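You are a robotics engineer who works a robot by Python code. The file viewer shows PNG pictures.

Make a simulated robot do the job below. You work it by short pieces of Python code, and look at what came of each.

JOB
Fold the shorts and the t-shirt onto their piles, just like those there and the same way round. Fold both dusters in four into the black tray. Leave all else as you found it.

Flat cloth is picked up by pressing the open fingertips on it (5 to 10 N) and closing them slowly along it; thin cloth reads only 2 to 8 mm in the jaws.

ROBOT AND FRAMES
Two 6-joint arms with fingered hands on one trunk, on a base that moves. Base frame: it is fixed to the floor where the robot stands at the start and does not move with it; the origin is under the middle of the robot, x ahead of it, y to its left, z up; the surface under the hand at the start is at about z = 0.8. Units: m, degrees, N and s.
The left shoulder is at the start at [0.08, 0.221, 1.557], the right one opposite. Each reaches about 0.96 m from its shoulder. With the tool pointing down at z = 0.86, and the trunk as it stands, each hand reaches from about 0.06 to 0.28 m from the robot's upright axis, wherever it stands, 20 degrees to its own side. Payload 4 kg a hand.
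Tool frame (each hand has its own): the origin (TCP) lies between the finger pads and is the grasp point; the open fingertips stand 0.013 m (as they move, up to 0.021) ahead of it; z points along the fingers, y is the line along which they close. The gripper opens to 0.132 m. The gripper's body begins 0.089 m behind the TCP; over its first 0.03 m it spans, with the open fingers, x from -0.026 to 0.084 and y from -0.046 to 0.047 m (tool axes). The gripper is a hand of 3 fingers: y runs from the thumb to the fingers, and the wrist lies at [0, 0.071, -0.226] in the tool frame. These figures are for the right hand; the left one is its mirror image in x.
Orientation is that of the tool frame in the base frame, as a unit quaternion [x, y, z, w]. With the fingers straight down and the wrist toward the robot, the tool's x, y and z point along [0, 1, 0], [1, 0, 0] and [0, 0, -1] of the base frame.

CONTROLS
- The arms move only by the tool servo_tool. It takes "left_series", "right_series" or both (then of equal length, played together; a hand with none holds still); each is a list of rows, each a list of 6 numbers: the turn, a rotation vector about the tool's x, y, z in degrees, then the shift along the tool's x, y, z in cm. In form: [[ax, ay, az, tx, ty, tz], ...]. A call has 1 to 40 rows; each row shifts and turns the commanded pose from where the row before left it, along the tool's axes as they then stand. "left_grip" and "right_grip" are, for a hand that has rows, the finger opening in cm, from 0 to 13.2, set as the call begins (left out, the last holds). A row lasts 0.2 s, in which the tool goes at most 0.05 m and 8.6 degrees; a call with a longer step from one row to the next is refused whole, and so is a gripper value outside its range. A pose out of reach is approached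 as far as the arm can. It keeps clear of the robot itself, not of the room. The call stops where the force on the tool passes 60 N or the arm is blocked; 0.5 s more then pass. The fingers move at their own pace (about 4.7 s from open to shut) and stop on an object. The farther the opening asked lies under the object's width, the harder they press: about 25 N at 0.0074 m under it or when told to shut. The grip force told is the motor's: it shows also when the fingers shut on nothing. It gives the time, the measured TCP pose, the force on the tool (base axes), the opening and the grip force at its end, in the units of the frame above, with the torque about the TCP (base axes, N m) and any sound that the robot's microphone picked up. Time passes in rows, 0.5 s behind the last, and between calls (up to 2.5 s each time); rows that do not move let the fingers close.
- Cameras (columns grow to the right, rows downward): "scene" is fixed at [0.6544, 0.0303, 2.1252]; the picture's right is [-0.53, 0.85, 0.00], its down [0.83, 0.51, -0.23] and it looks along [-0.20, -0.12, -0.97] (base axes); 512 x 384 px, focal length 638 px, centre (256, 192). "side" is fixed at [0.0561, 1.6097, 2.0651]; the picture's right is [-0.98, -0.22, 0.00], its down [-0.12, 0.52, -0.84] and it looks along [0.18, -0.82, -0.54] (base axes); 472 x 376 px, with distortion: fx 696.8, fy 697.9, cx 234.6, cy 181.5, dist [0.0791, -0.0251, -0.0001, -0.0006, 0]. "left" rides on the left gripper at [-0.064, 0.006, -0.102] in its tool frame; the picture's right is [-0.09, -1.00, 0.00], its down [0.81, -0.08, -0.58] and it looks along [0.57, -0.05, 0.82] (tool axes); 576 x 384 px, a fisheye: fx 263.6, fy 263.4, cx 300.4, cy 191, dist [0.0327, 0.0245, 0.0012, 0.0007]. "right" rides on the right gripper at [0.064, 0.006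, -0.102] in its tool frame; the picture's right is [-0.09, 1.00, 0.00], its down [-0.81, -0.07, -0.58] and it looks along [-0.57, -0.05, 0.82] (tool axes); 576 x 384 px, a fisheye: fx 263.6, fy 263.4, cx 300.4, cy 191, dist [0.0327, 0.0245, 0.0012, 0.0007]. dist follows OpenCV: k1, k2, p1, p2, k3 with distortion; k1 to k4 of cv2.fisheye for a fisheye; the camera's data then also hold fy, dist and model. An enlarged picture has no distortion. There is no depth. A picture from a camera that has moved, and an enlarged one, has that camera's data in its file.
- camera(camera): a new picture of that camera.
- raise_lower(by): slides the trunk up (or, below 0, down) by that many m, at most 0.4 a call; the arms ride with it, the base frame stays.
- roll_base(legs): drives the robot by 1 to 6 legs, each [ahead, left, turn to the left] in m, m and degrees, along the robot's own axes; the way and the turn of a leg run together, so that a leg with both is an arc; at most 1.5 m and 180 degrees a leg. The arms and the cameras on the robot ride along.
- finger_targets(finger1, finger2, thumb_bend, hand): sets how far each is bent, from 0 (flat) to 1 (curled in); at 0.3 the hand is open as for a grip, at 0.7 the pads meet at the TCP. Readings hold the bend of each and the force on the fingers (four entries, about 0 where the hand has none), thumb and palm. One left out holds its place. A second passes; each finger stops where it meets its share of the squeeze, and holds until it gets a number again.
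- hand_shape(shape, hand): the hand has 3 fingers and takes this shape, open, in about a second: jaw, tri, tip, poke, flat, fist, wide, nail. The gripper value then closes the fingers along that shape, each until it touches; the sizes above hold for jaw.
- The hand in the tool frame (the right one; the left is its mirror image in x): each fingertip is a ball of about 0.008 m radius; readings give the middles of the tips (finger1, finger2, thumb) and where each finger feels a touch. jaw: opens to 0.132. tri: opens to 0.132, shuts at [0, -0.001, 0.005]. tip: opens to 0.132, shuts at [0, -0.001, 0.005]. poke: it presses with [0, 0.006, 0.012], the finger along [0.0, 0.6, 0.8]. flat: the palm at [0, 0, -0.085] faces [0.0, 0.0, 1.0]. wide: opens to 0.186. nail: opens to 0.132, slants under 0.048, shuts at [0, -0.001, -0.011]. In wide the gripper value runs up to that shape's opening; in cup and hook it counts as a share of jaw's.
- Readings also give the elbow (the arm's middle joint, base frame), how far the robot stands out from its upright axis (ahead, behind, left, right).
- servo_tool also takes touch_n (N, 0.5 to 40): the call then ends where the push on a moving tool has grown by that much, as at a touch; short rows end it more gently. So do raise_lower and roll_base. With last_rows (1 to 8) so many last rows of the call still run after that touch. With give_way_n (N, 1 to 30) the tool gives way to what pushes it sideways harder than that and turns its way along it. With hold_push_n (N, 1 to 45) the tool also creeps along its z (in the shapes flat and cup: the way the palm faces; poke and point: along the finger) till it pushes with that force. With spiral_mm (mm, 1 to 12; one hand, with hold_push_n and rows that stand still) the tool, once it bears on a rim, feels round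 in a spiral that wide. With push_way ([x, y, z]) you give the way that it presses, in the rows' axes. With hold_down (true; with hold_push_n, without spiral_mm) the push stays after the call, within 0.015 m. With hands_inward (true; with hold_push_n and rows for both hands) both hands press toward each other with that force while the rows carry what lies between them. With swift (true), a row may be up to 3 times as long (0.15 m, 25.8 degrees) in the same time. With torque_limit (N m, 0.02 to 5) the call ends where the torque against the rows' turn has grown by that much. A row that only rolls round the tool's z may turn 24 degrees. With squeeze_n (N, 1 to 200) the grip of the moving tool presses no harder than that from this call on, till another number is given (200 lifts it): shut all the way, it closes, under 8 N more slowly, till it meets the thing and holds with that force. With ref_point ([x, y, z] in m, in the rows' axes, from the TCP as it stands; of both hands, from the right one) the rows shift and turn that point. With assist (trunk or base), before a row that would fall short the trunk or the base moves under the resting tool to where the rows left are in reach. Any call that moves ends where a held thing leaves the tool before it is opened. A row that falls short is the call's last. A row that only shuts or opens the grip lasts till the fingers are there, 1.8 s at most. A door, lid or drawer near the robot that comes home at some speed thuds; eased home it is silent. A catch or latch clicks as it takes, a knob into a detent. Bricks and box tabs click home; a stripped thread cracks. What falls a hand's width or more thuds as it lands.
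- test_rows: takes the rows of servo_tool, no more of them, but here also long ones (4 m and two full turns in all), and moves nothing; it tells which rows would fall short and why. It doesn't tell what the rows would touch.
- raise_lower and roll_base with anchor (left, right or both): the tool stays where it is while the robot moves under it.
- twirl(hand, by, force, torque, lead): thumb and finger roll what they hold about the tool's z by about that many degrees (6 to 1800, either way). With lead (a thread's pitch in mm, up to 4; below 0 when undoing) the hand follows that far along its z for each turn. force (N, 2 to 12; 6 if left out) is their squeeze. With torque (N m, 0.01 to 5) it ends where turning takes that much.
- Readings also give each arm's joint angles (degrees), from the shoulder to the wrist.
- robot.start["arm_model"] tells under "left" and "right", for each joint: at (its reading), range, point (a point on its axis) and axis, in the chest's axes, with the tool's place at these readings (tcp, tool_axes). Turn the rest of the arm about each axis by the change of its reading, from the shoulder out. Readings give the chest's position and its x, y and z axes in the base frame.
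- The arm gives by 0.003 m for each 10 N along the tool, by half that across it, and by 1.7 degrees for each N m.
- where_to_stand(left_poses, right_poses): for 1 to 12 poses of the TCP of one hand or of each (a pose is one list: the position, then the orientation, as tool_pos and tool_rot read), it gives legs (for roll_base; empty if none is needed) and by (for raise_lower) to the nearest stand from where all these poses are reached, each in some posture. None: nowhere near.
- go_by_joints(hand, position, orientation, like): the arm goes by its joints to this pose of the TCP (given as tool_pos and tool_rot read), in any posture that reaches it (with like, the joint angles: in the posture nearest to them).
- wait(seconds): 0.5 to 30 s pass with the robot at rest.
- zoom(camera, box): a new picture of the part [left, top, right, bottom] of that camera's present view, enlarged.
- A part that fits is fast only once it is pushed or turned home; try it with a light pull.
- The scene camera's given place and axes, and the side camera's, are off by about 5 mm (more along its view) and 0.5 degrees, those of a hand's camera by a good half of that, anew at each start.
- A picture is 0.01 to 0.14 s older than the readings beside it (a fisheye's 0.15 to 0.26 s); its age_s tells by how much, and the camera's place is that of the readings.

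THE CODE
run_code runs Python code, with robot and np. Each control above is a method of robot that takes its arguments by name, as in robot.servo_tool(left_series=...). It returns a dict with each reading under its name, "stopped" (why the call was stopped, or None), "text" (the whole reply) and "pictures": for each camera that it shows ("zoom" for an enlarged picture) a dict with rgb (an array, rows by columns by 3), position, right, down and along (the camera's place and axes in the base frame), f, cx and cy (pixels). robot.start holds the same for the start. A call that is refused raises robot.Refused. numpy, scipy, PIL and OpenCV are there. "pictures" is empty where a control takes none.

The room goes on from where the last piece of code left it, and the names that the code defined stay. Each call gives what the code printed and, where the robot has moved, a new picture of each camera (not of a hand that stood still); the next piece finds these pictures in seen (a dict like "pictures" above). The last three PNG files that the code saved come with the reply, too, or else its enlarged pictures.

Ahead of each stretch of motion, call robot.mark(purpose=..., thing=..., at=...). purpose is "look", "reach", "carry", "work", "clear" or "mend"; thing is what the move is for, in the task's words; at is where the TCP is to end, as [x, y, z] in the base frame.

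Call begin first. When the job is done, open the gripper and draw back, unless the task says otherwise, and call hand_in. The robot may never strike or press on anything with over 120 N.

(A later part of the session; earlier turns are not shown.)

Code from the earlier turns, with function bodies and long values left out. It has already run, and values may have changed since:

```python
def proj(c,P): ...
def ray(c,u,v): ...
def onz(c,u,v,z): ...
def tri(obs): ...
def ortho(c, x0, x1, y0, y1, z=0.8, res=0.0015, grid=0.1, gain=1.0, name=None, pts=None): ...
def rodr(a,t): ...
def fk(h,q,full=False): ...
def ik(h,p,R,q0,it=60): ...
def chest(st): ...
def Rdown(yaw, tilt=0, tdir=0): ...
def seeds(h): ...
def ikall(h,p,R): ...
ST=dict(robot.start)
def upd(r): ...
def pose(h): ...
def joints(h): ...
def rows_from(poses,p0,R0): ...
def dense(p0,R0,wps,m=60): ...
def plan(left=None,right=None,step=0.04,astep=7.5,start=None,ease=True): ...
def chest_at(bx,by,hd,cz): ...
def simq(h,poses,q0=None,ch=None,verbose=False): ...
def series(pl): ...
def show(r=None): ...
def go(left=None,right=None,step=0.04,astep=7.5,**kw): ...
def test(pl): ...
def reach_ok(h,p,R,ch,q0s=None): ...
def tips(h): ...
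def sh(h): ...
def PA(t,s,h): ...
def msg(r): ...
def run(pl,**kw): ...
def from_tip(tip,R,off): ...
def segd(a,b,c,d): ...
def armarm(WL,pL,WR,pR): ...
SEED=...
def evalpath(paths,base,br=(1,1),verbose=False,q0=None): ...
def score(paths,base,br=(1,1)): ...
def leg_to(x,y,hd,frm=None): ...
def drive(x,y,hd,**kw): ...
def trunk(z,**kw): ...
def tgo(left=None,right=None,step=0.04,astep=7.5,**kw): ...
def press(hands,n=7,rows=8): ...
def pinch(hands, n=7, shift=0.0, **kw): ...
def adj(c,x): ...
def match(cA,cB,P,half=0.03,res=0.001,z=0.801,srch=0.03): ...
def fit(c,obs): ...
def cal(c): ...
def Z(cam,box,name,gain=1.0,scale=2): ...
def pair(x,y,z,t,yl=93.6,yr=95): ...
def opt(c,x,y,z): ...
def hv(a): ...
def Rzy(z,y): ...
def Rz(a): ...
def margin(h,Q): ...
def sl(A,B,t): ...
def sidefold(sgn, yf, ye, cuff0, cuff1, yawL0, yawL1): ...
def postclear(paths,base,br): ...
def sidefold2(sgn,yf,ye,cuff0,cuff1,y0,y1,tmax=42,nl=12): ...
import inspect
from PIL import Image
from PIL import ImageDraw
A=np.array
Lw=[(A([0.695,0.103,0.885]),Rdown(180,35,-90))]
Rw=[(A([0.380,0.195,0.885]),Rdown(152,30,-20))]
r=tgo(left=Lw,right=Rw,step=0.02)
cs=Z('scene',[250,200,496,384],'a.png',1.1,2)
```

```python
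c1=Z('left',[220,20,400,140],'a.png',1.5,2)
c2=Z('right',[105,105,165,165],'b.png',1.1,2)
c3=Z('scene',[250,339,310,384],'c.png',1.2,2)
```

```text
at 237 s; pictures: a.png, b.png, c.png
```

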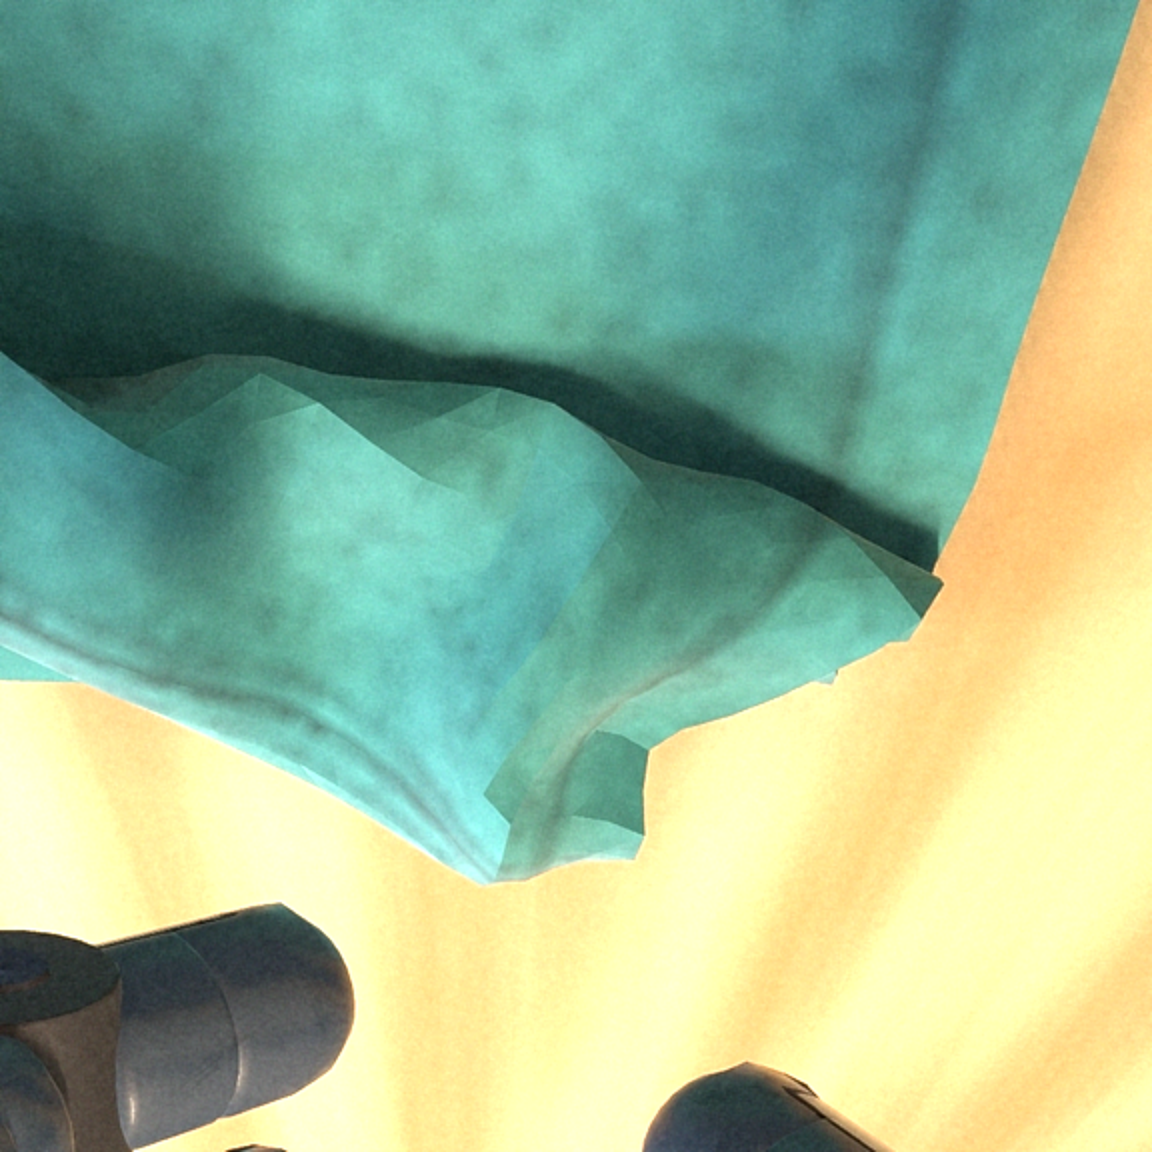

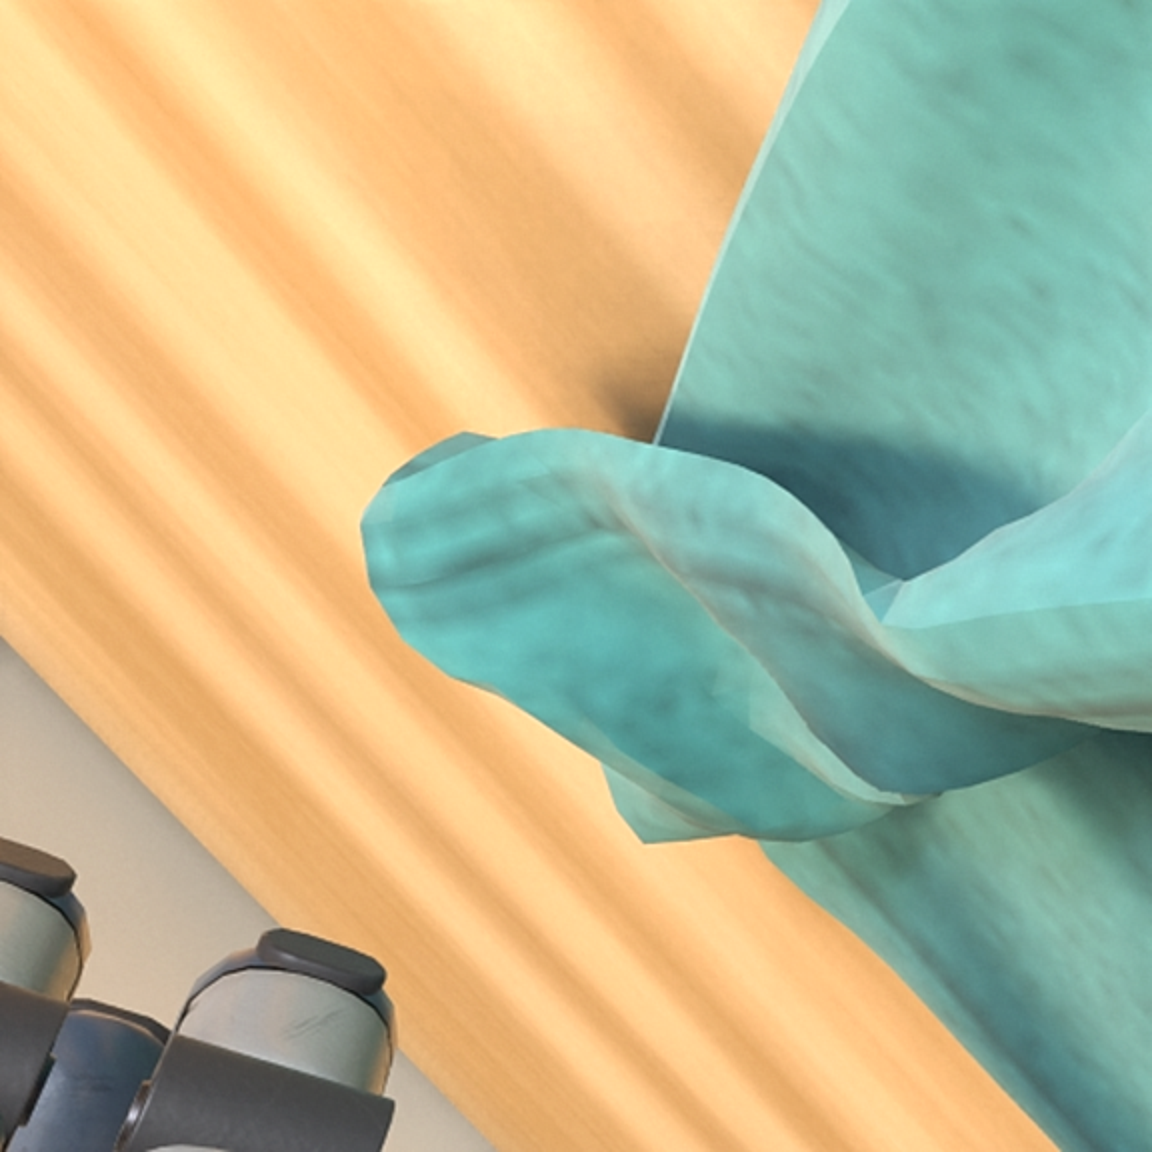

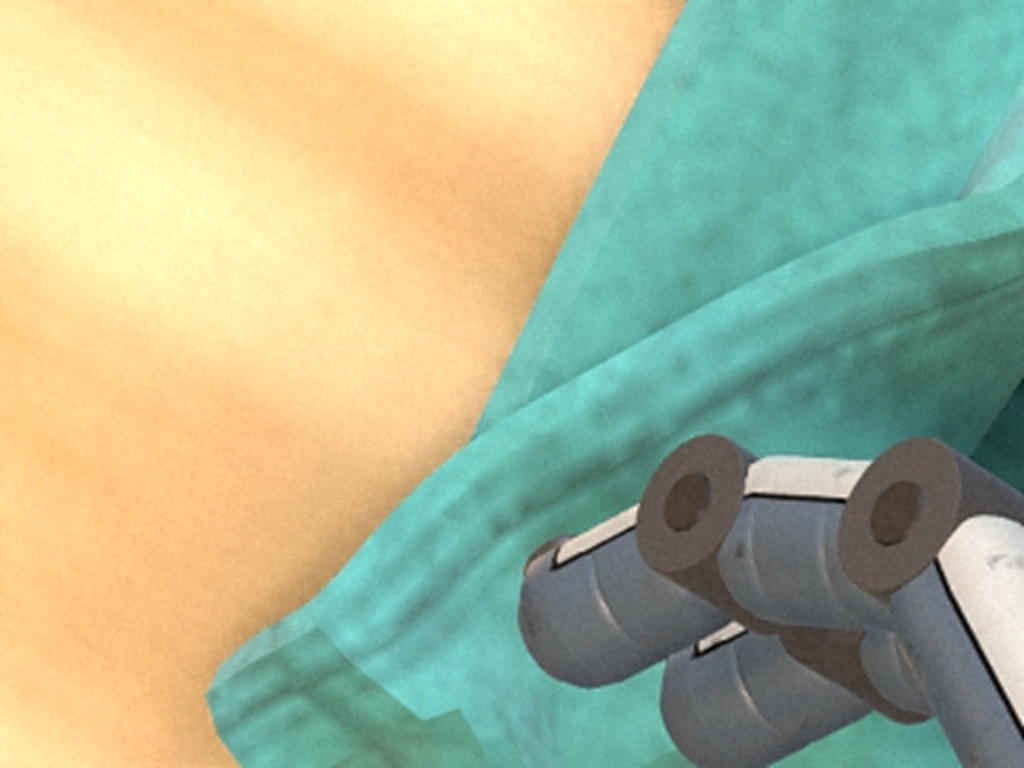

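```python
print(tri([(c1,490/2,880/2),(c2,365/2,525/2),(c3,310/2,630/2)]))
print(tri([(c1,635/2,858/2),(c2,465/2,435/2),(c3,210/2,695/2)]))
print(tri([(c1,940/2,580/2),(c2,645/2,840/2)]))
print(tri([(c1,260/2,375/2),(c2,900/2,800/2)]))
for uv in [(940,570),(1140,5),(0,680)]: print(onz(c1,uv[0]/2,uv[1]/2,0.805))
```

```text
(array([0.69468008, 0.06587483, 0.8288426 ]), [0.0027507357802979055, 0.0030443244666563474, 0.003562316208073346])
(array([0.71008657, 0.05818457, 0.81316979]), [0.002798916967529493, 0.003130869302200158, 0.0021886135073000447])
(array([0.73641778, 0.10244524, 0.81414271]), [0.0026690990101465406, 0.0026690990101465887])
(array([0.66813314, 0.11885112, 0.81591458]), [0.0025197241084063703, 0.0025197241084062624])
[0.73838386 0.09885312 0.805     ]
[0.73433835 0.15097737 0.805     ]
[0.62944824 0.06756334 0.805     ]
at 237 s; pictures: none, as the robot has not moved
```

```python
robot.mark(purpose='work',thing='t-shirt hem corner',at=[0.70,0.175,0.826])
Lw=[(A([0.695,0.045,0.868]),Rdown(180,8,-90)),(A([0.695,0.028,0.826]),Rdown(180,6,90))]
L2=[(A([0.695,0.05,0.827]),Rdown(180,6,90)),(A([0.696,0.075,0.833]),Rdown(180,3,90)),(A([0.698,0.115,0.834]),Rdown(180,0,-90)),(A([0.70,0.15,0.828]),Rdown(180,5,-90)),(A([0.70,0.178,0.826]),Rdown(180,8,-90))]
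simq('left',Lw+L2,verbose=True)
test(plan(left=Lw+L2,step=0.02))
```

```text
[0.695 0.045 0.868] [ -14   27   63  -29  -59 -122] 0.0 elb [0.39 0.33 1.13] wr [0.62 0.08 1.09]
[0.695 0.028 0.826] [ -18   47   19  -45  -53 -106] 0.0001 elb [0.44 0.24 1.22] wr [0.62 0.   1.05]
[0.695 0.05  0.827] [ -17   38   36  -41  -58 -114] 0.0 elb [0.42 0.28 1.18] wr [0.62 0.03 1.05]
[0.696 0.075 0.833] [ -15   30   52  -36  -60 -121] 0.0 elb [0.4  0.31 1.14] wr [0.63 0.06 1.06]
[0.698 0.115 0.834] [ -11   23   64  -32  -60 -126] 0.0002 elb [0.38 0.35 1.12] wr [0.63 0.12 1.06]
[0.7   0.15  0.828] [  -6   16   72  -26  -56 -131] 0.0001 elb [0.37 0.39 1.1 ] wr [0.63 0.17 1.05]
[0.7   0.178 0.826] [  -2   12   77  -22  -54 -135] 0.0 elb [0.35 0.41 1.09] wr [0.63 0.21 1.05]
every row is in reach
left fingertips at the last pose, as now bent (base frame): [[0.679, 0.189, 0.819], [0.679, 0.166, 0.823], [0.722, 0.178, 0.822]]
at 237 s; pictures: scene, side
```

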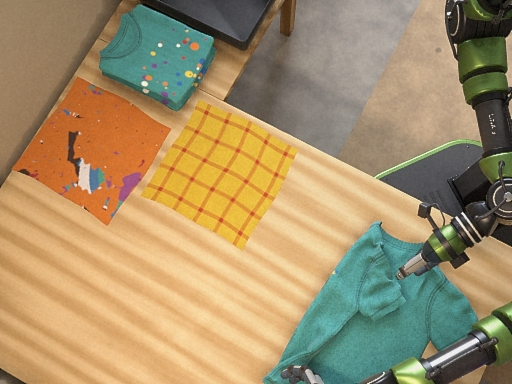

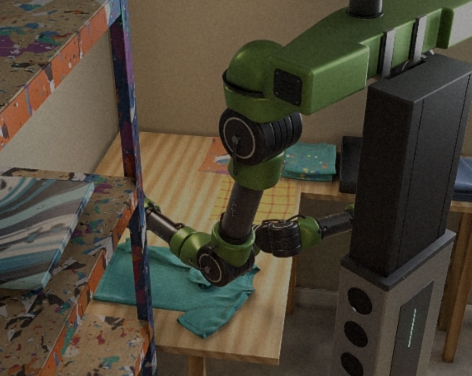

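```python
Lw=[(A([0.695,0.045,0.868]),Rdown(180,12,-90)),(A([0.695,0.030,0.826]),Rdown(180,2,-90))]
L2=[(A([0.695,0.05,0.827]),Rdown(180,1,-90)),(A([0.696,0.075,0.833]),Rdown(180,1,-90)),(A([0.698,0.115,0.834]),Rdown(180,2,-90)),(A([0.70,0.15,0.828]),Rdown(180,5,-90)),(A([0.70,0.178,0.826]),Rdown(180,8,-90))]
r=tgo(left=Lw+L2,step=0.016)
print(ST['left_contact_force'])
cs=Z('scene',[250,200,496,384],'a.png',1.1,2)
ortho(cs,0.25,0.78,0.0,0.42,z=0.81,res=0.0005,grid=0.05,gain=1.1,name='a.png')
c2=Z('right',[80,90,240,250],'b.png',1.1,2)
```

```text
MSG: left joints allow a turn about the tool's z of: [20.0, -320.0]
[-0.1, 0.3, -0.5]
at 241 s; pictures: scene, left, side, a.png, b.png
```

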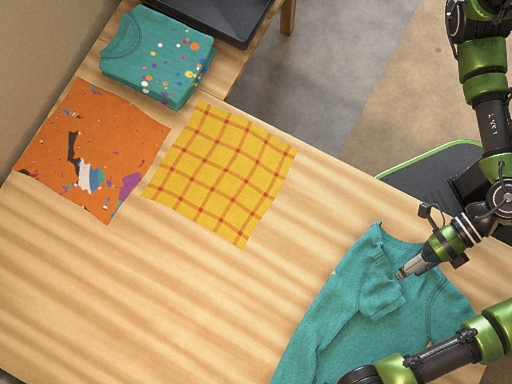

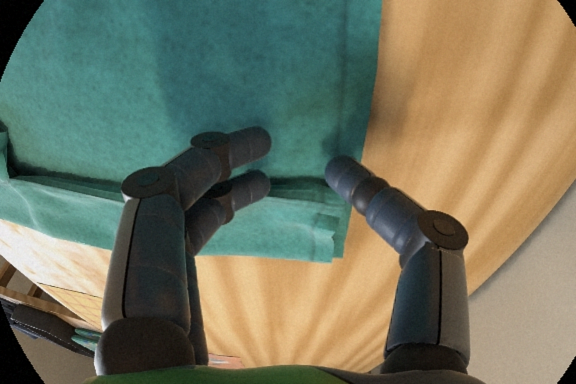

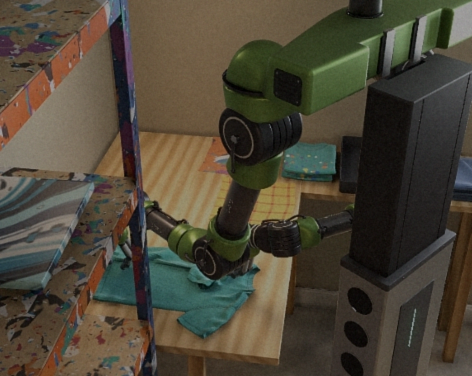

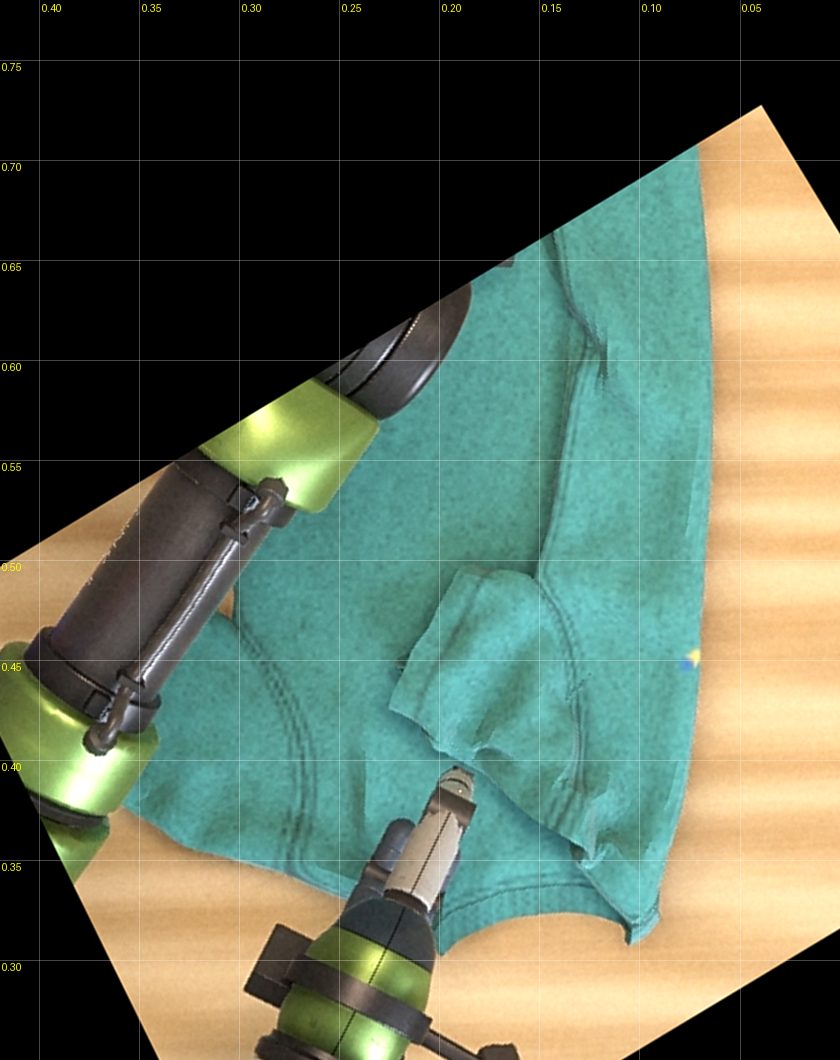

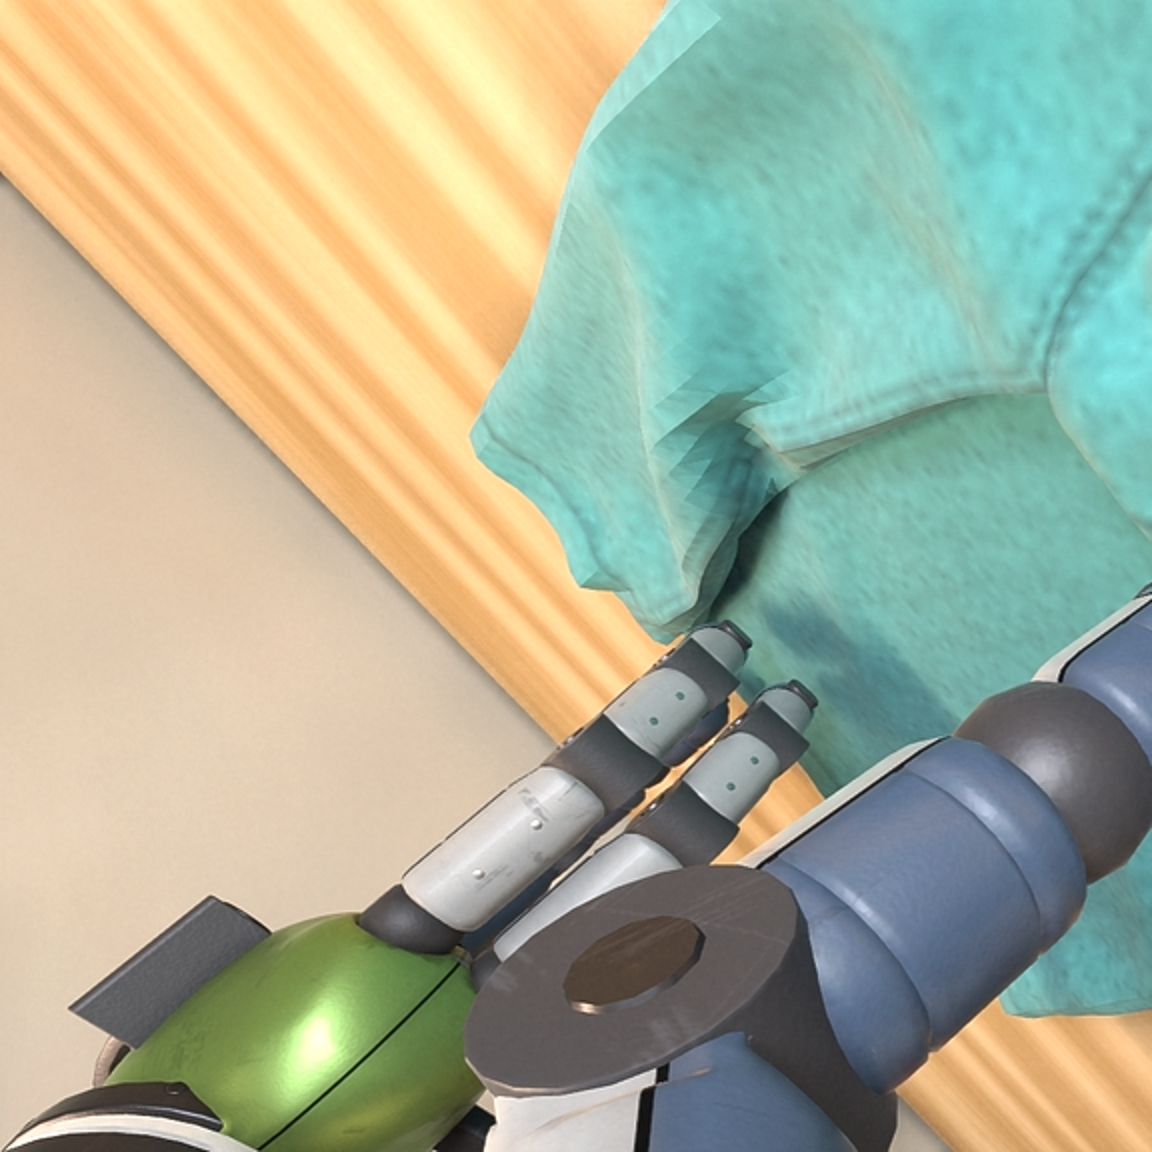

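```python
print(ST['stands out'],ST['robot x, y, heading'],ST['chest position'],SEED)
Lp=[(A([0.397,0.362,0.90]),Rdown(-45,10,20)),(A([0.397,0.362,0.817]),Rdown(-45,6,30)),(A([0.398,0.335,0.875]),Rdown(-65,12,20)),(A([0.402,0.26,0.918]),Rdown(-95,20,10)),(A([0.404,0.18,0.895]),Rdown(-125,28,10)),(A([0.405,0.139,0.842]),Rdown(-145,35,15))]
Rp=[(A([0.712,0.298,0.90]),Rdown(180,10,60)),(A([0.712,0.298,0.817]),Rdown(180,5,90)),(A([0.712,0.288,0.845]),Rdown(180,15,90)),(A([0.712,0.255,0.866]),Rdown(180,30,90)),(A([0.712,0.23,0.86]),Rdown(180,40,90)),(A([0.712,0.215,0.845]),Rdown(180,45,90))]
for base in [(0.08,-0.03,36,1.45),(0.08,0.0,30,1.45),(0.06,0.04,25,1.45)]:
    print(base); print(evalpath({'left':Lp,'right':Rp},base,(-1,1),True))
```

```text
0.18    1.12]
 [ -56.    -18.    113.    -57.    -67.    -87.      0.     -0.06    0.22    1.08    0.26    0.1     1.07]
 [ -66.    -18.     99.    -76.    -57.    -78.      0.     -0.05    0.24    1.08    0.23    0.07    0.99]]
right
[[ -15.     27.     66.    -33.    -61.   -118.      0.      0.4    -0.      1.13    0.62    0.26    1.12]
 [ -14.     36.     38.    -36.    -49.   -110.      0.      0.44    0.03    1.17    0.64    0.28    1.04]
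 [ -11.     26.     59.    -26.    -50.   -117.      0.      0.41   -0.02    1.13    0.64    0.23    1.06]
 [  -4.     15.     75.    -10.    -43.   -125.      0.      0.38   -0.08    1.1     0.64    0.14    1.06]
 [   2.     10.     78.      5.    -34.   -134.      0.      0.36   -0.1     1.09    0.64    0.08    1.03]
 [   5.      8.     75.     18.    -27.   -144.      0.      0.35   -0.12    1.08    0.64    0.06    1.  ]]
({'left': (np.float64(0.00018532643636079963), np.float64(2.3562093775438484), 5, np.float64(57.37015148875678), array([[ -21.40958524,    4.54284429,  100.06197369,  -37.91125614, -112.64379062,  -68.86912543],
       [ -21.75387005,    6.87232925,   83.20511097,  -36.39654073, -104.58348618,  -61.99002495],
       [ -26.88712531,   -1.1745218 ,  101.49566843,  -41.02068471,  -98.88534875,  -76.90473655],
       [ -39.61641116,  -10.91116589,  115.67039937,  -44.77152082,  -85.24774257,  -88.34305055],
       [ -56.00609024,  -17.71187178,  112.50968509,  -57.26928267,  -66.96182185,  -86.95458795],
       [ -66.26893479,  -17.79458374,   98.73079575,  -76.35371804,  -57.37015149,  -77.78276559]])), 'right': (np.float64(0.00018914868911807658), np.float64(28.429943535535415), 6, np.float64(27.381633736285494), array([[ -14.80141113,   27.35408127,   66.12560245,  -33.20697161,  -60.70459596, -118.04500784],
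       [ -14.17422837,   36.4007555 ,   38.14676062,  -36.36794667,  -49.49306462, -110.06361851],
       [ -10.84025224,   25.96601329,   59.41478925,  -25.7624733 ,  -50.06341446, -117.27459188],
       [  -3.6309935 ,   15.02067597,   75.45482375,   -9.74372868,  -42.79726824, -124.99608768],
       [   2.08795106,    9.90496241,   77.54141443,    5.2001995 ,  -33.54599007, -133.87216417],
       [   5.36926024,    8.19434263,   74.94936743,   17.52841739,  -27.38163374, -143.57005646]]))}, np.float64(0.1848504198605002))
(0.08, 0.0, 30, 1.45)
left
[[ -20.      -0.     105.     -38.    -115.     -66.       0.005    0.08     0.24     1.07     0.41     0.3      1.13 ]
 [ -20.       2.      89.     -36.    -108.     -59.       0.       0.09     0.24     1.08     0.43     0.3      1.04 ]
 [ -26.      -5.     106.     -41.    -102.     -73.       0.       0.04     0.23     1.07     0.38     0.25     1.1  ]
 [ -41.     -14.     118.     -47.     -90.     -83.       0.      -0.01     0.24     1.08     0.32     0.18     1.12 ]
 [ -59.     -19.     113.     -60.     -75.     -82.       0.      -0.04     0.27     1.08     0.26     0.1      1.07 ]
 [ -70.     -18.      99.     -76.     -67.     -75.       0.      -0.02     0.28     1.08     0.23     0.07     0.99 ]]
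right
[[ -19.     28.     66.    -32.    -60.   -120.      0.      0.4     0.01    1.13    0.62    0.26    1.12]
 [ -18.     37.     37.    -36.    -48.   -112.      0.      0.43    0.04    1.17    0.64    0.28    1.04]
 [ -15.     27.     58.    -25.    -49.   -119.      0.      0.4    -0.01    1.13    0.64    0.23    1.06]
 [  -8.     16.     74.     -8.    -42.   -128.      0.      0.37   -0.07    1.1     0.64    0.14    1.06]
 [  -2.     11.     76.      8.    -33.   -138.      0.      0.35   -0.09    1.09    0.64    0.08    1.03]
 [   2.      9.     73.     21.    -28.   -148.      0.      0.35   -0.1     1.09    0.64    0.06    1.  ]]
({'left': (np.float64(0.004937967573688114), np.float64(0.0), 5, np.float64(66.67222523194206), array([[ -19.72934761,   -0.13029432,  105.44581346,  -37.74717644, -115.        ,  -65.74380661],
       [ -19.91714313,    2.00931177,   89.01421778,  -35.62029448, -107.79819994,  -59.06222763],
       [ -26.08731566,   -5.40096742,  105.92280107,  -41.2624825 , -102.40278085,  -73.12101978],
       [ -41.01485377,  -13.91037683,  118.28539343,  -46.84803973,  -90.11825065,  -83.07474654],
       [ -59.2484676 ,  -18.79035417,  113.33224045,  -59.77505173,  -74.69073856,  -81.63631981],
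       [ -69.95959525,  -17.66635659,   98.63231328,  -76.02620695,  -66.67222523,  -75.23297777]])), 'right': (np.float64(0.0001965834219201757), np.float64(23.753957378386986), 6, np.float64(27.75463512876288), array([[ -18.92459564,   27.6493583 ,   65.65427043,  -32.24072814,  -59.54254394, -119.75660506],
       [ -18.37466217,   36.98238007,   37.10226156,  -35.86645812,  -48.09696429, -111.56248206],
       [ -14.93515829,   26.54979639,   58.4850023 ,  -24.57944567,  -48.94284966, -119.34082884],
       [  -7.55259322,   15.88853466,   74.24045902,   -7.54384211,  -42.14242084, -127.96284797],
       [  -1.75499649,   11.03768943,   76.05685188,    8.3949451 ,  -33.45188733, -137.82558278],
       [   1.54769777,    9.49620942,   73.27865199,   21.40723865,  -27.75463513, -148.24604262]]))}, np.float64(0.181465463181623))
(0.06, 0.04, 25, 1.45)
left
[[ -21.      -1.     106.     -37.    -115.     -60.       0.031    0.07     0.28     1.07     0.41     0.3      1.13 ]
 [ -21.       1.      90.     -34.    -111.     -54.       0.       0.08     0.28     1.07     0.43     0.3      1.04 ]
 [ -28.      -5.     106.     -41.    -107.     -68.       0.       0.04     0.27     1.07     0.38     0.25     1.1  ]
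 [ -44.     -12.     117.     -49.     -96.     -78.       0.      -0.       0.29     1.07     0.32     0.18     1.12 ]
 [ -62.     -15.     111.     -61.     -82.     -78.       0.      -0.01     0.31     1.08     0.26     0.1      1.07 ]
 [ -72.     -13.      95.     -75.     -73.     -74.       0.       0.       0.31     1.08     0.23     0.07     0.99 ]]
right
[[ -20.     29.     64.    -30.    -57.   -124.      0.      0.38    0.02    1.14    0.62    0.26    1.12]
 [ -19.     39.     34.    -35.    -45.   -115.      0.      0.42    0.06    1.18    0.64    0.28    1.04]
 [ -16.     28.     56.    -22.    -46.   -124.      0.      0.39    0.01    1.14    0.64    0.23    1.06]
 [  -8.     18.     71.     -2.    -41.   -135.      0.      0.35   -0.04    1.1     0.64    0.14    1.06]
 [  -2.     14.     72.     16.    -33.   -147.      0.      0.34   -0.07    1.09    0.64    0.08    1.03]
 [   1.     13.     69.     30.    -29.   -158.      0.      0.34   -0.08    1.09    0.64    0.06    1.  ]]
({'left': (np.float64(0.030887996878706508), np.float64(0.0), 5, np.float64(73.27022117109034), array([[ -21.28165281,   -0.9482262 ,  106.44493668,  -36.90132048, -115.        ,  -60.19307973],
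       [ -21.12430274,    1.15345343,   89.98949574,  -33.94148733, -111.43982968,  -53.72125371],
       [ -28.17615477,   -5.4904451 ,  106.01226576,  -41.1815858 , -106.99941051,  -67.70330198],
       [ -44.08972834,  -12.23311959,  116.863939  ,  -48.58574586,  -96.08426975,  -77.97970429],
       [ -61.86674883,  -15.22939786,  110.53093597,  -61.07634418,  -81.66842414,  -78.48575631],
       [ -71.63445751,  -13.37233854,   95.16190468,  -75.3289303 ,  -73.27022117,  -74.34516957]])), 'right': (np.float64(0.00019912834977021585), np.float64(13.652863265335071), 6, np.float64(28.820384846655845), array([[ -19.60591651,   28.60167394,   64.12110171,  -29.90265486,  -56.81794032, -123.75289167],
       [ -19.23399878,   38.85496495,   33.69711687,  -34.80347366,  -44.5471265 , -114.81810034],
       [ -15.57842509,   28.22202826,   55.78850663,  -21.72088948,  -46.2948609 , -124.19526013],
       [  -7.86918289,   18.19805135,   70.94242379,   -2.38054094,  -40.75141872, -134.88601213],
       [  -1.9550604 ,   13.97723943,   72.09189556,   15.53855125,  -33.44334283, -146.72390685],
       [   1.36069508,   12.8533733 ,   68.81790099,   29.65647821,  -28.82038485, -158.34713673]]))}, np.float64(0.17291020258433315))
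at 241 s; pictures: none, as the robot has not moved
```

```python
print(ST['stands out'],ST['robot x, y, heading'],ST['chest position'])
def rel(pR,frm,to):
    # pose given for base 'frm' -> same pose relative to base 'to'
    p,R=pR; d=to[2]-frm[2]; Rr=Rz(d)
    return (Rr@(p-A([frm[0],frm[1],0]))+A([to[0],to[1],0]),Rr@R)
S2=(0.08,-0.03,36.0); S1=tuple(ST['robot x, y, heading'])
Lpre=(A([0.385,0.335,0.915]),Rdown(-58,16,30)); Rpre=(A([0.695,0.275,0.915]),Rdown(180,14,60))
l1=rel(Lpre,S2,S1); r1=rel(Rpre,S2,S1); print(l1[0],r1[0])
Lw=[(A([0.69,0.18,0.89]),Rdown(182,10,-70)),l1]
Rw=[(A([0.42,0.12,0.93]),Rdown(145,24,-20)),r1]
simq('left',Lw,verbose=True); simq('right',Rw,verbose=True)
test(plan(left=Lw,right=Rw))
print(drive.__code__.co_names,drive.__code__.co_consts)
```

```text
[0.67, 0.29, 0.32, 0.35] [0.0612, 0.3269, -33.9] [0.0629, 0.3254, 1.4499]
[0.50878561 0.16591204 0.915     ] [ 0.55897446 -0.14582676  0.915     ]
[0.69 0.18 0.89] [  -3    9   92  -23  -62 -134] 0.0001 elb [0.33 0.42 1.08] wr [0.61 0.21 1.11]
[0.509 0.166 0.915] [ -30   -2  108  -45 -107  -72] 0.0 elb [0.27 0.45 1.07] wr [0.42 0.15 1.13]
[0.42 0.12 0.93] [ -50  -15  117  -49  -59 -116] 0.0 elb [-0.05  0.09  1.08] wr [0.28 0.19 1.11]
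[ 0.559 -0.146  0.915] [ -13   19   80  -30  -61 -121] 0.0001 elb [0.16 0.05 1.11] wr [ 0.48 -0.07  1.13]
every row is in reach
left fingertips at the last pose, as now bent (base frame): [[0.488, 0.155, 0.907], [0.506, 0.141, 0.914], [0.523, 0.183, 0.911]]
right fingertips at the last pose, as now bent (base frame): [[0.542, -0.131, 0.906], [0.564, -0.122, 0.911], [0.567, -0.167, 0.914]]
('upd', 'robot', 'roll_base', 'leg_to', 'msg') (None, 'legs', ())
at 241 s; pictures: scene, side
```

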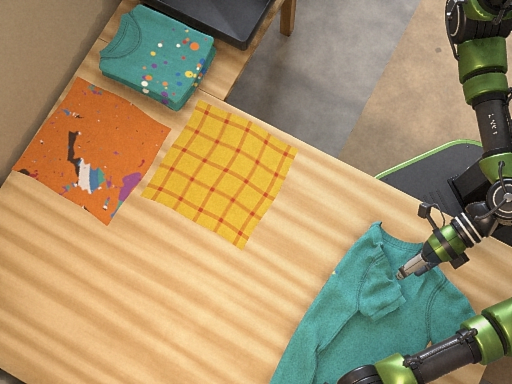

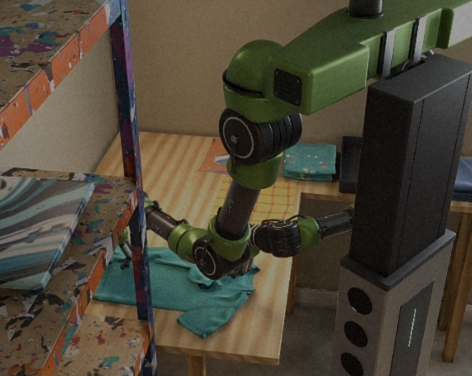

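```python
robot.mark(purpose='reach',thing='t-shirt other side',at=[0.385,0.335,0.915])
r=tgo(left=Lw,right=Rw,left_grip=2.6,right_grip=2.6)
r=drive(*S2)
print(ST['robot x, y, heading'],pose('left')[0],pose('right')[0],joints('left'),joints('right'))
cL=Z('left',[100,0,480,300],'a.png',1.3,2)
cR=Z('right',[100,0,480,300],'b.png',1.1,2)
```

```text
MSG: left joints allow a turn about the tool's z of: [90.0, -10.0] | right joints allow a turn about the tool's z of: [310.0, -40.0]
MSG: cut short: leg 1
[0.0806, -0.0374, 36.4] [0.3827 0.3283 0.9161] [0.6929 0.2693 0.9172] [ -27.5   -3.1  109.3  -43.5 -105.5  -73.1] [ -14.6   20.    79.1  -32.1  -62.  -119. ]
at 248 s; pictures: scene, right, left, side, a.png, b.png
```

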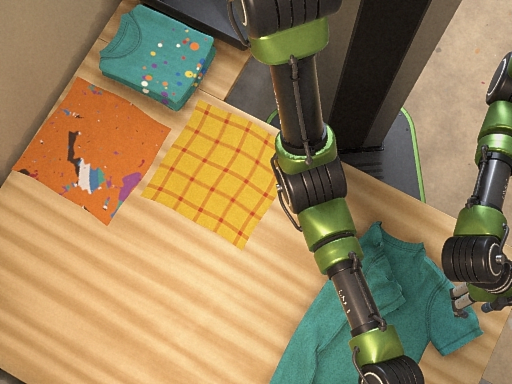

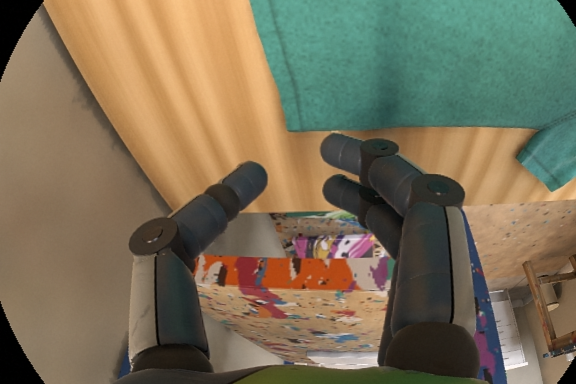

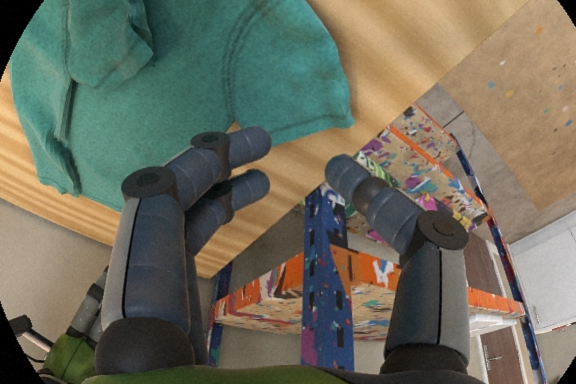

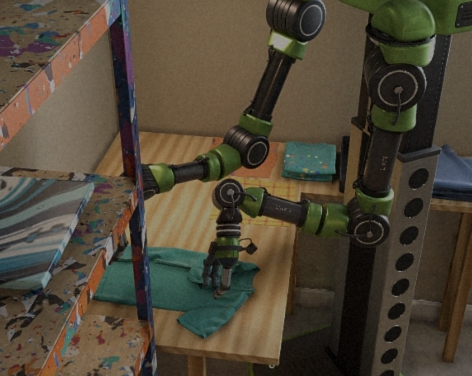

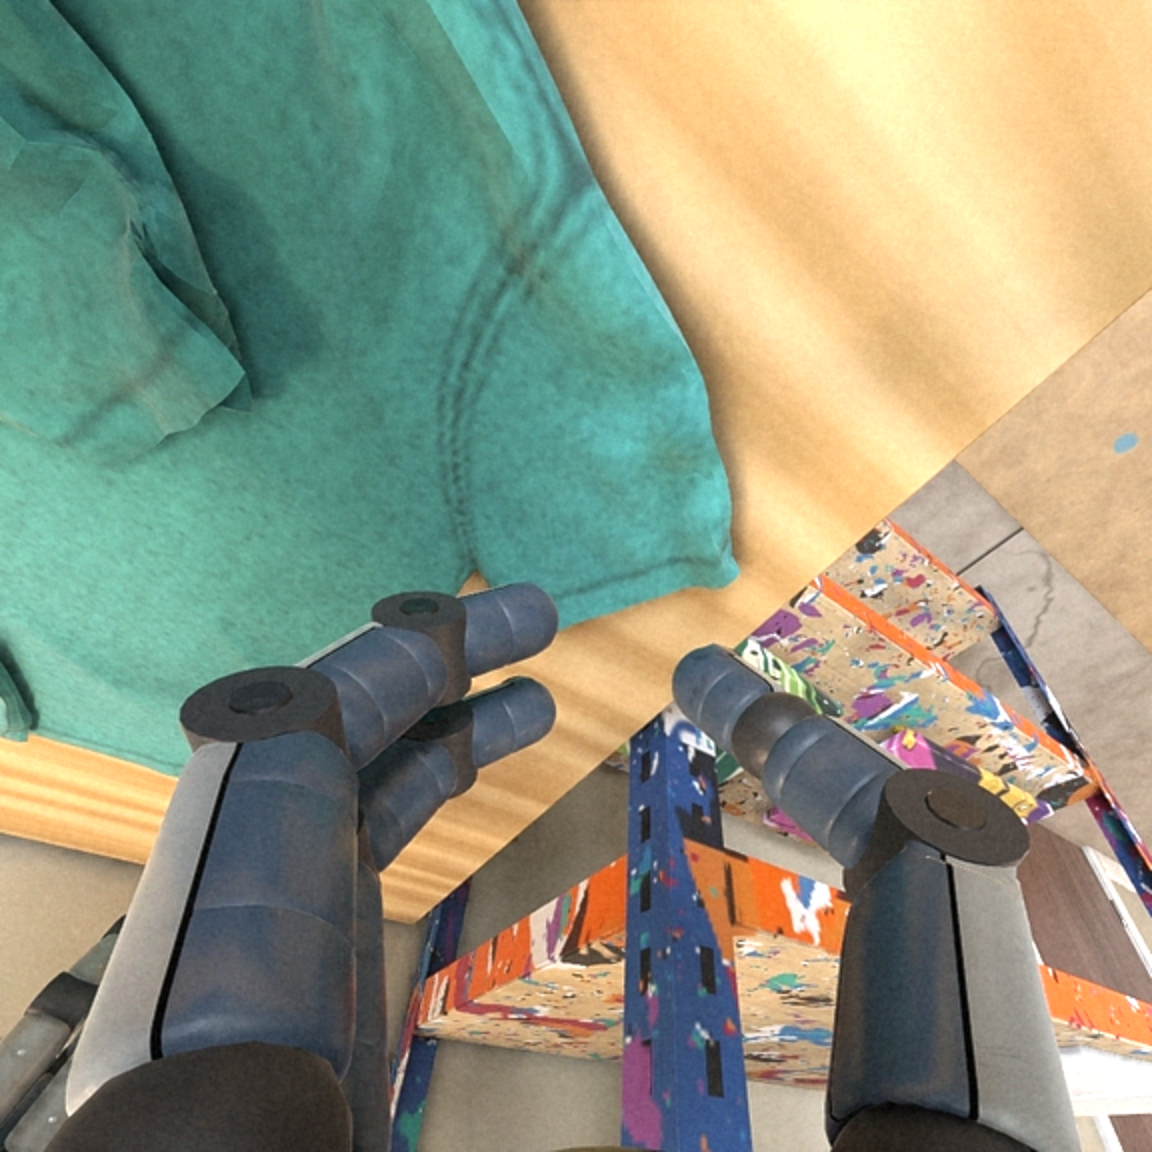

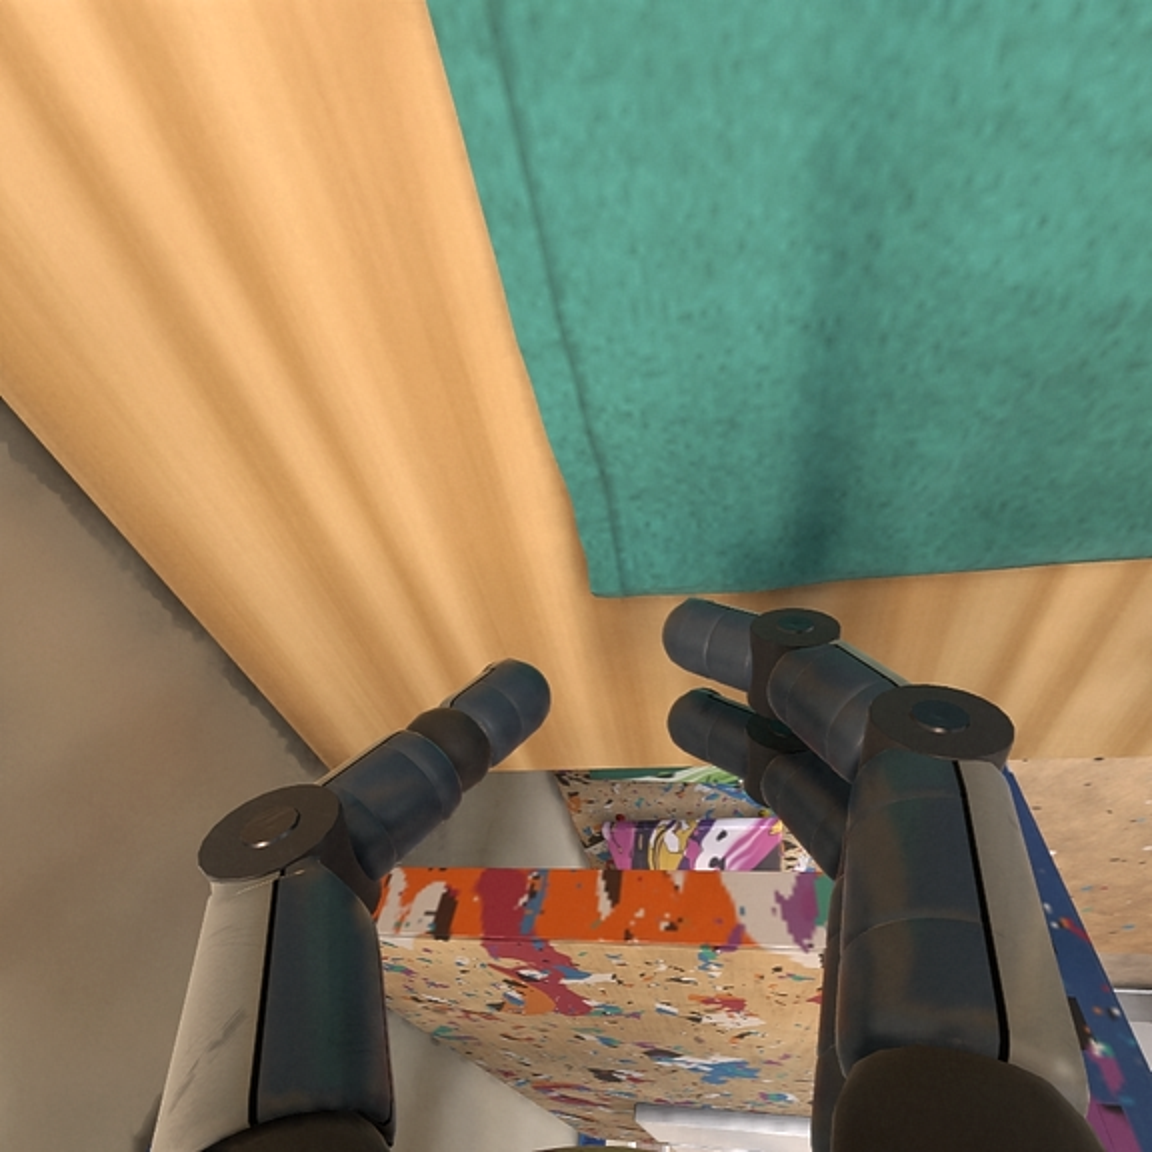

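```python
print(r['text'][:1500]); print(r['stopped']); print({k:v for k,v in r.items() if 'cut' in k})
for uv in [(738,580),(732,500),(705,385),(600,185),(560,628),(476,572)]: print('L',uv,onz(cL,uv[0]/2,uv[1]/2,0.804))
for uv in [(592,597),(430,5),(1150,560),(860,578)]: print('R',uv,onz(cR,uv[0]/2,uv[1]/2,0.804))
```

```text
time_s: 248.1
left_tool_pos: [0.3827, 0.3283, 0.9161]
left_tool_rot: [0.951, 0.277, 0.135, -0.034]
left_contact_force: [0.1, 0.7, -0.2]
left_ft_torque: [-0.07, 0.0, 0.0]
left_gripper_width: 0.0255
left_grasp_force: 0.0
left_shape: jaw
left_bend: [0.62, 0.62, 0.62]
left_finger forces: [0.0, 0.1, 0.1, 0.1, 0.0, 0.0]
left_fingertips: [[-0.0125, 0.021, 0.0057], [0.0122, 0.0204, 0.0048], [0.0001, -0.0219, 0.004]]
left_joint angles: [-27.5, -3.1, 0.0, 109.3, -43.5, -105.5, -73.1]
left_elbow: [0.032, 0.191, 1.071]
right_tool_pos: [0.6929, 0.2693, 0.9172]
right_tool_rot: [0.703, -0.7, -0.033, -0.12]
right_contact_force: [0.0, 0.5, 0.2]
right_ft_torque: [-0.07, 0.06, -0.01]
right_gripper_width: 0.0272
right_grasp_force: 0.1
right_shape: jaw
right_bend: [0.62, 0.62, 0.62]
right_finger forces: [0.0, 0.0, 0.0, 0.1, 0.0, 0.0]
right_fingertips: [[0.0127, 0.021, 0.0051], [-0.0117, 0.0211, 0.0056], [0.0002, -0.0223, 0.0032]]
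right_joint angles: [-14.6, 20.0, 0.0, 79.1, -32.1, -62.0, -119.0]
right_elbow: [0.38, -0.04, 1.108]
trunk travel left (down, up): [-0.7, 0.14]
robot x, y, heading: [0.0806, -0.0374, 36.4]
stands out: [0.72, 0.29, 0.31, 0.32]
chest position: [0.0812, -0.0451, 1.4492]
chest axes: [[0.8046, 0.5938, 0.0034], [-0.5938, 0.8046, 0.0043], [-0.0002, -0.0055, 1.0]]
cut short: leg 1
None
{'cut short': 'leg 1'}
L (738, 580) [0.39627355 0.39597754 0.804     ]
L (732, 500) [0.37352399 0.36859229 0.804     ]
L (705, 385) [0.35231503 0.33437547 0.804     ]
L (600, 185) [0.33585627 0.2821144  0.804     ]
L (560, 628) [0.46462316 0.35318934 0.804     ]
L (476, 572) [0.46108879 0.30968927 0.804     ]
R (592, 597) [0.72186624 0.32192099 0.804     ]
R (430, 5) [0.73684005 0.1641466  0.804     ]
R (1150, 560) [0.51548571 0.31170841 0.804     ]
R (860, 578) [0.61428254 0.31602826 0.804     ]
at 248 s; pictures: none, as the robot has not moved
```

```python
r=robot.camera(camera='side'); print(r['text'][-700:])
c=Z('side',[260,100,472,376],'a.png',2.0,2)
c=Z('scene',[200,0,460,230],'b.png',1.5,2)
```

```text
taken
at 248 s; pictures: a.png, b.png
```

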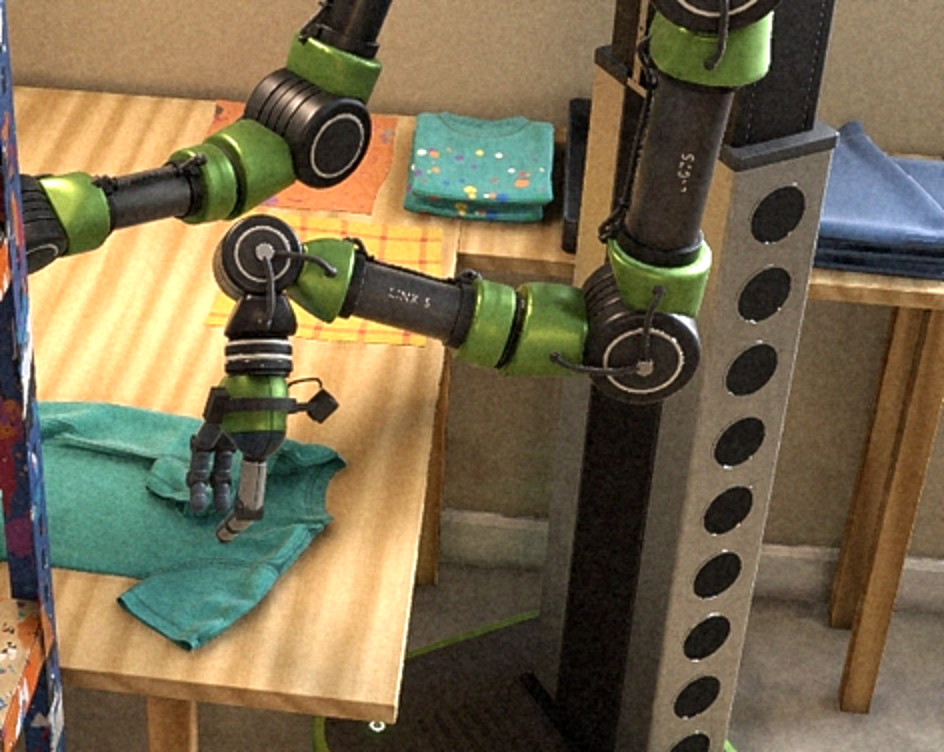

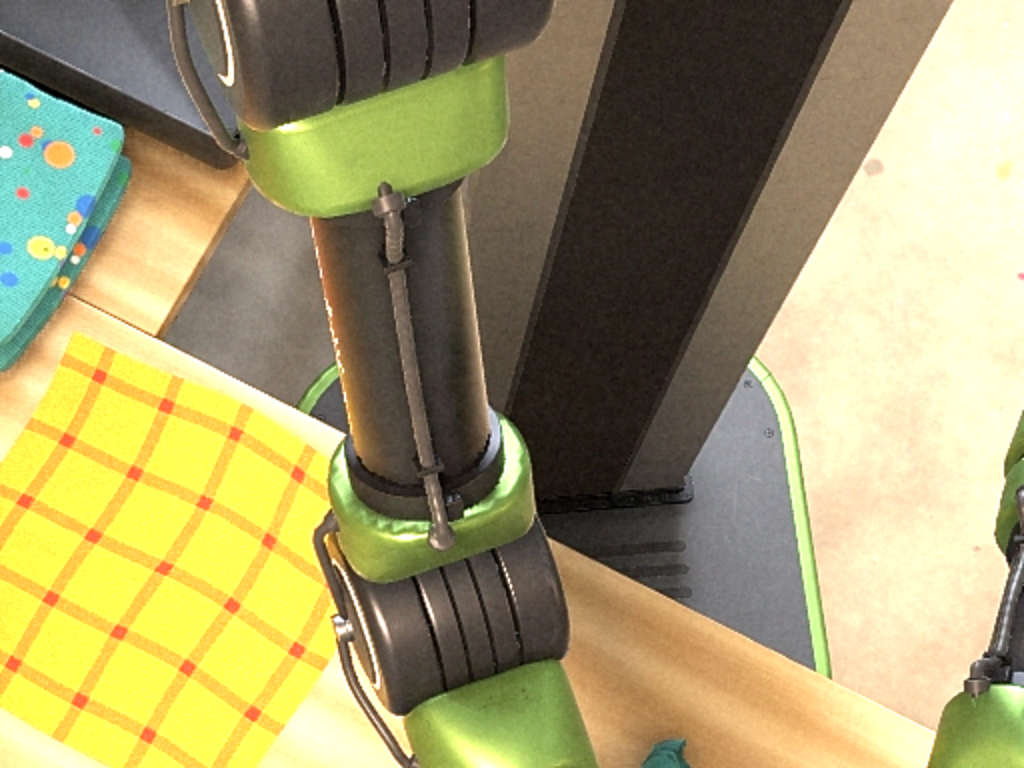

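```python
p,R=pose('left'); print('TCP from cam',A(cL['position'])-R@A([-0.064,0.006,-0.102]),p)
p,R=pose('right'); print('TCP from cam',A(cR['position'])-R@A([0.064,0.006,-0.102]),p)
cs=Z('scene',[400,270,512,354],'a.png',1.0,2)
im=Image.open('a.png').convert('RGB'); d=ImageDraw.Draw(im)
for p in tips('left')+[A([0.396,0.396,0.804]),A([0.461,0.3097,0.804]),A([0.3523,0.3344,0.804])]:
    u,v=proj(cs,p); d.ellipse([2*u-5,2*v-5,2*u+5,2*v+5],outline='red',width=2)
im.save('a.png')
cd=Z('side',[165,270,265,350],'b.png',2.0,2)
im=Image.open('b.png').convert('RGB'); d=ImageDraw.Draw(im)
for p in tips('left')+[A([0.396,0.396,0.804]),A([0.461,0.3097,0.804]),A([0.3523,0.3344,0.804])]:
    u,v=proj(cd,p); d.ellipse([2*u-5,2*v-5,2*u+5,2*v+5],outline='red',width=2)
im.save('b.png')
```

```text
TCP from cam [0.38299441 0.32939752 0.91522078] [0.3827 0.3283 0.9161]
TCP from cam [0.69344005 0.26847463 0.91642167] [0.6929 0.2693 0.9172]
at 248 s; pictures: a.png, b.png
```

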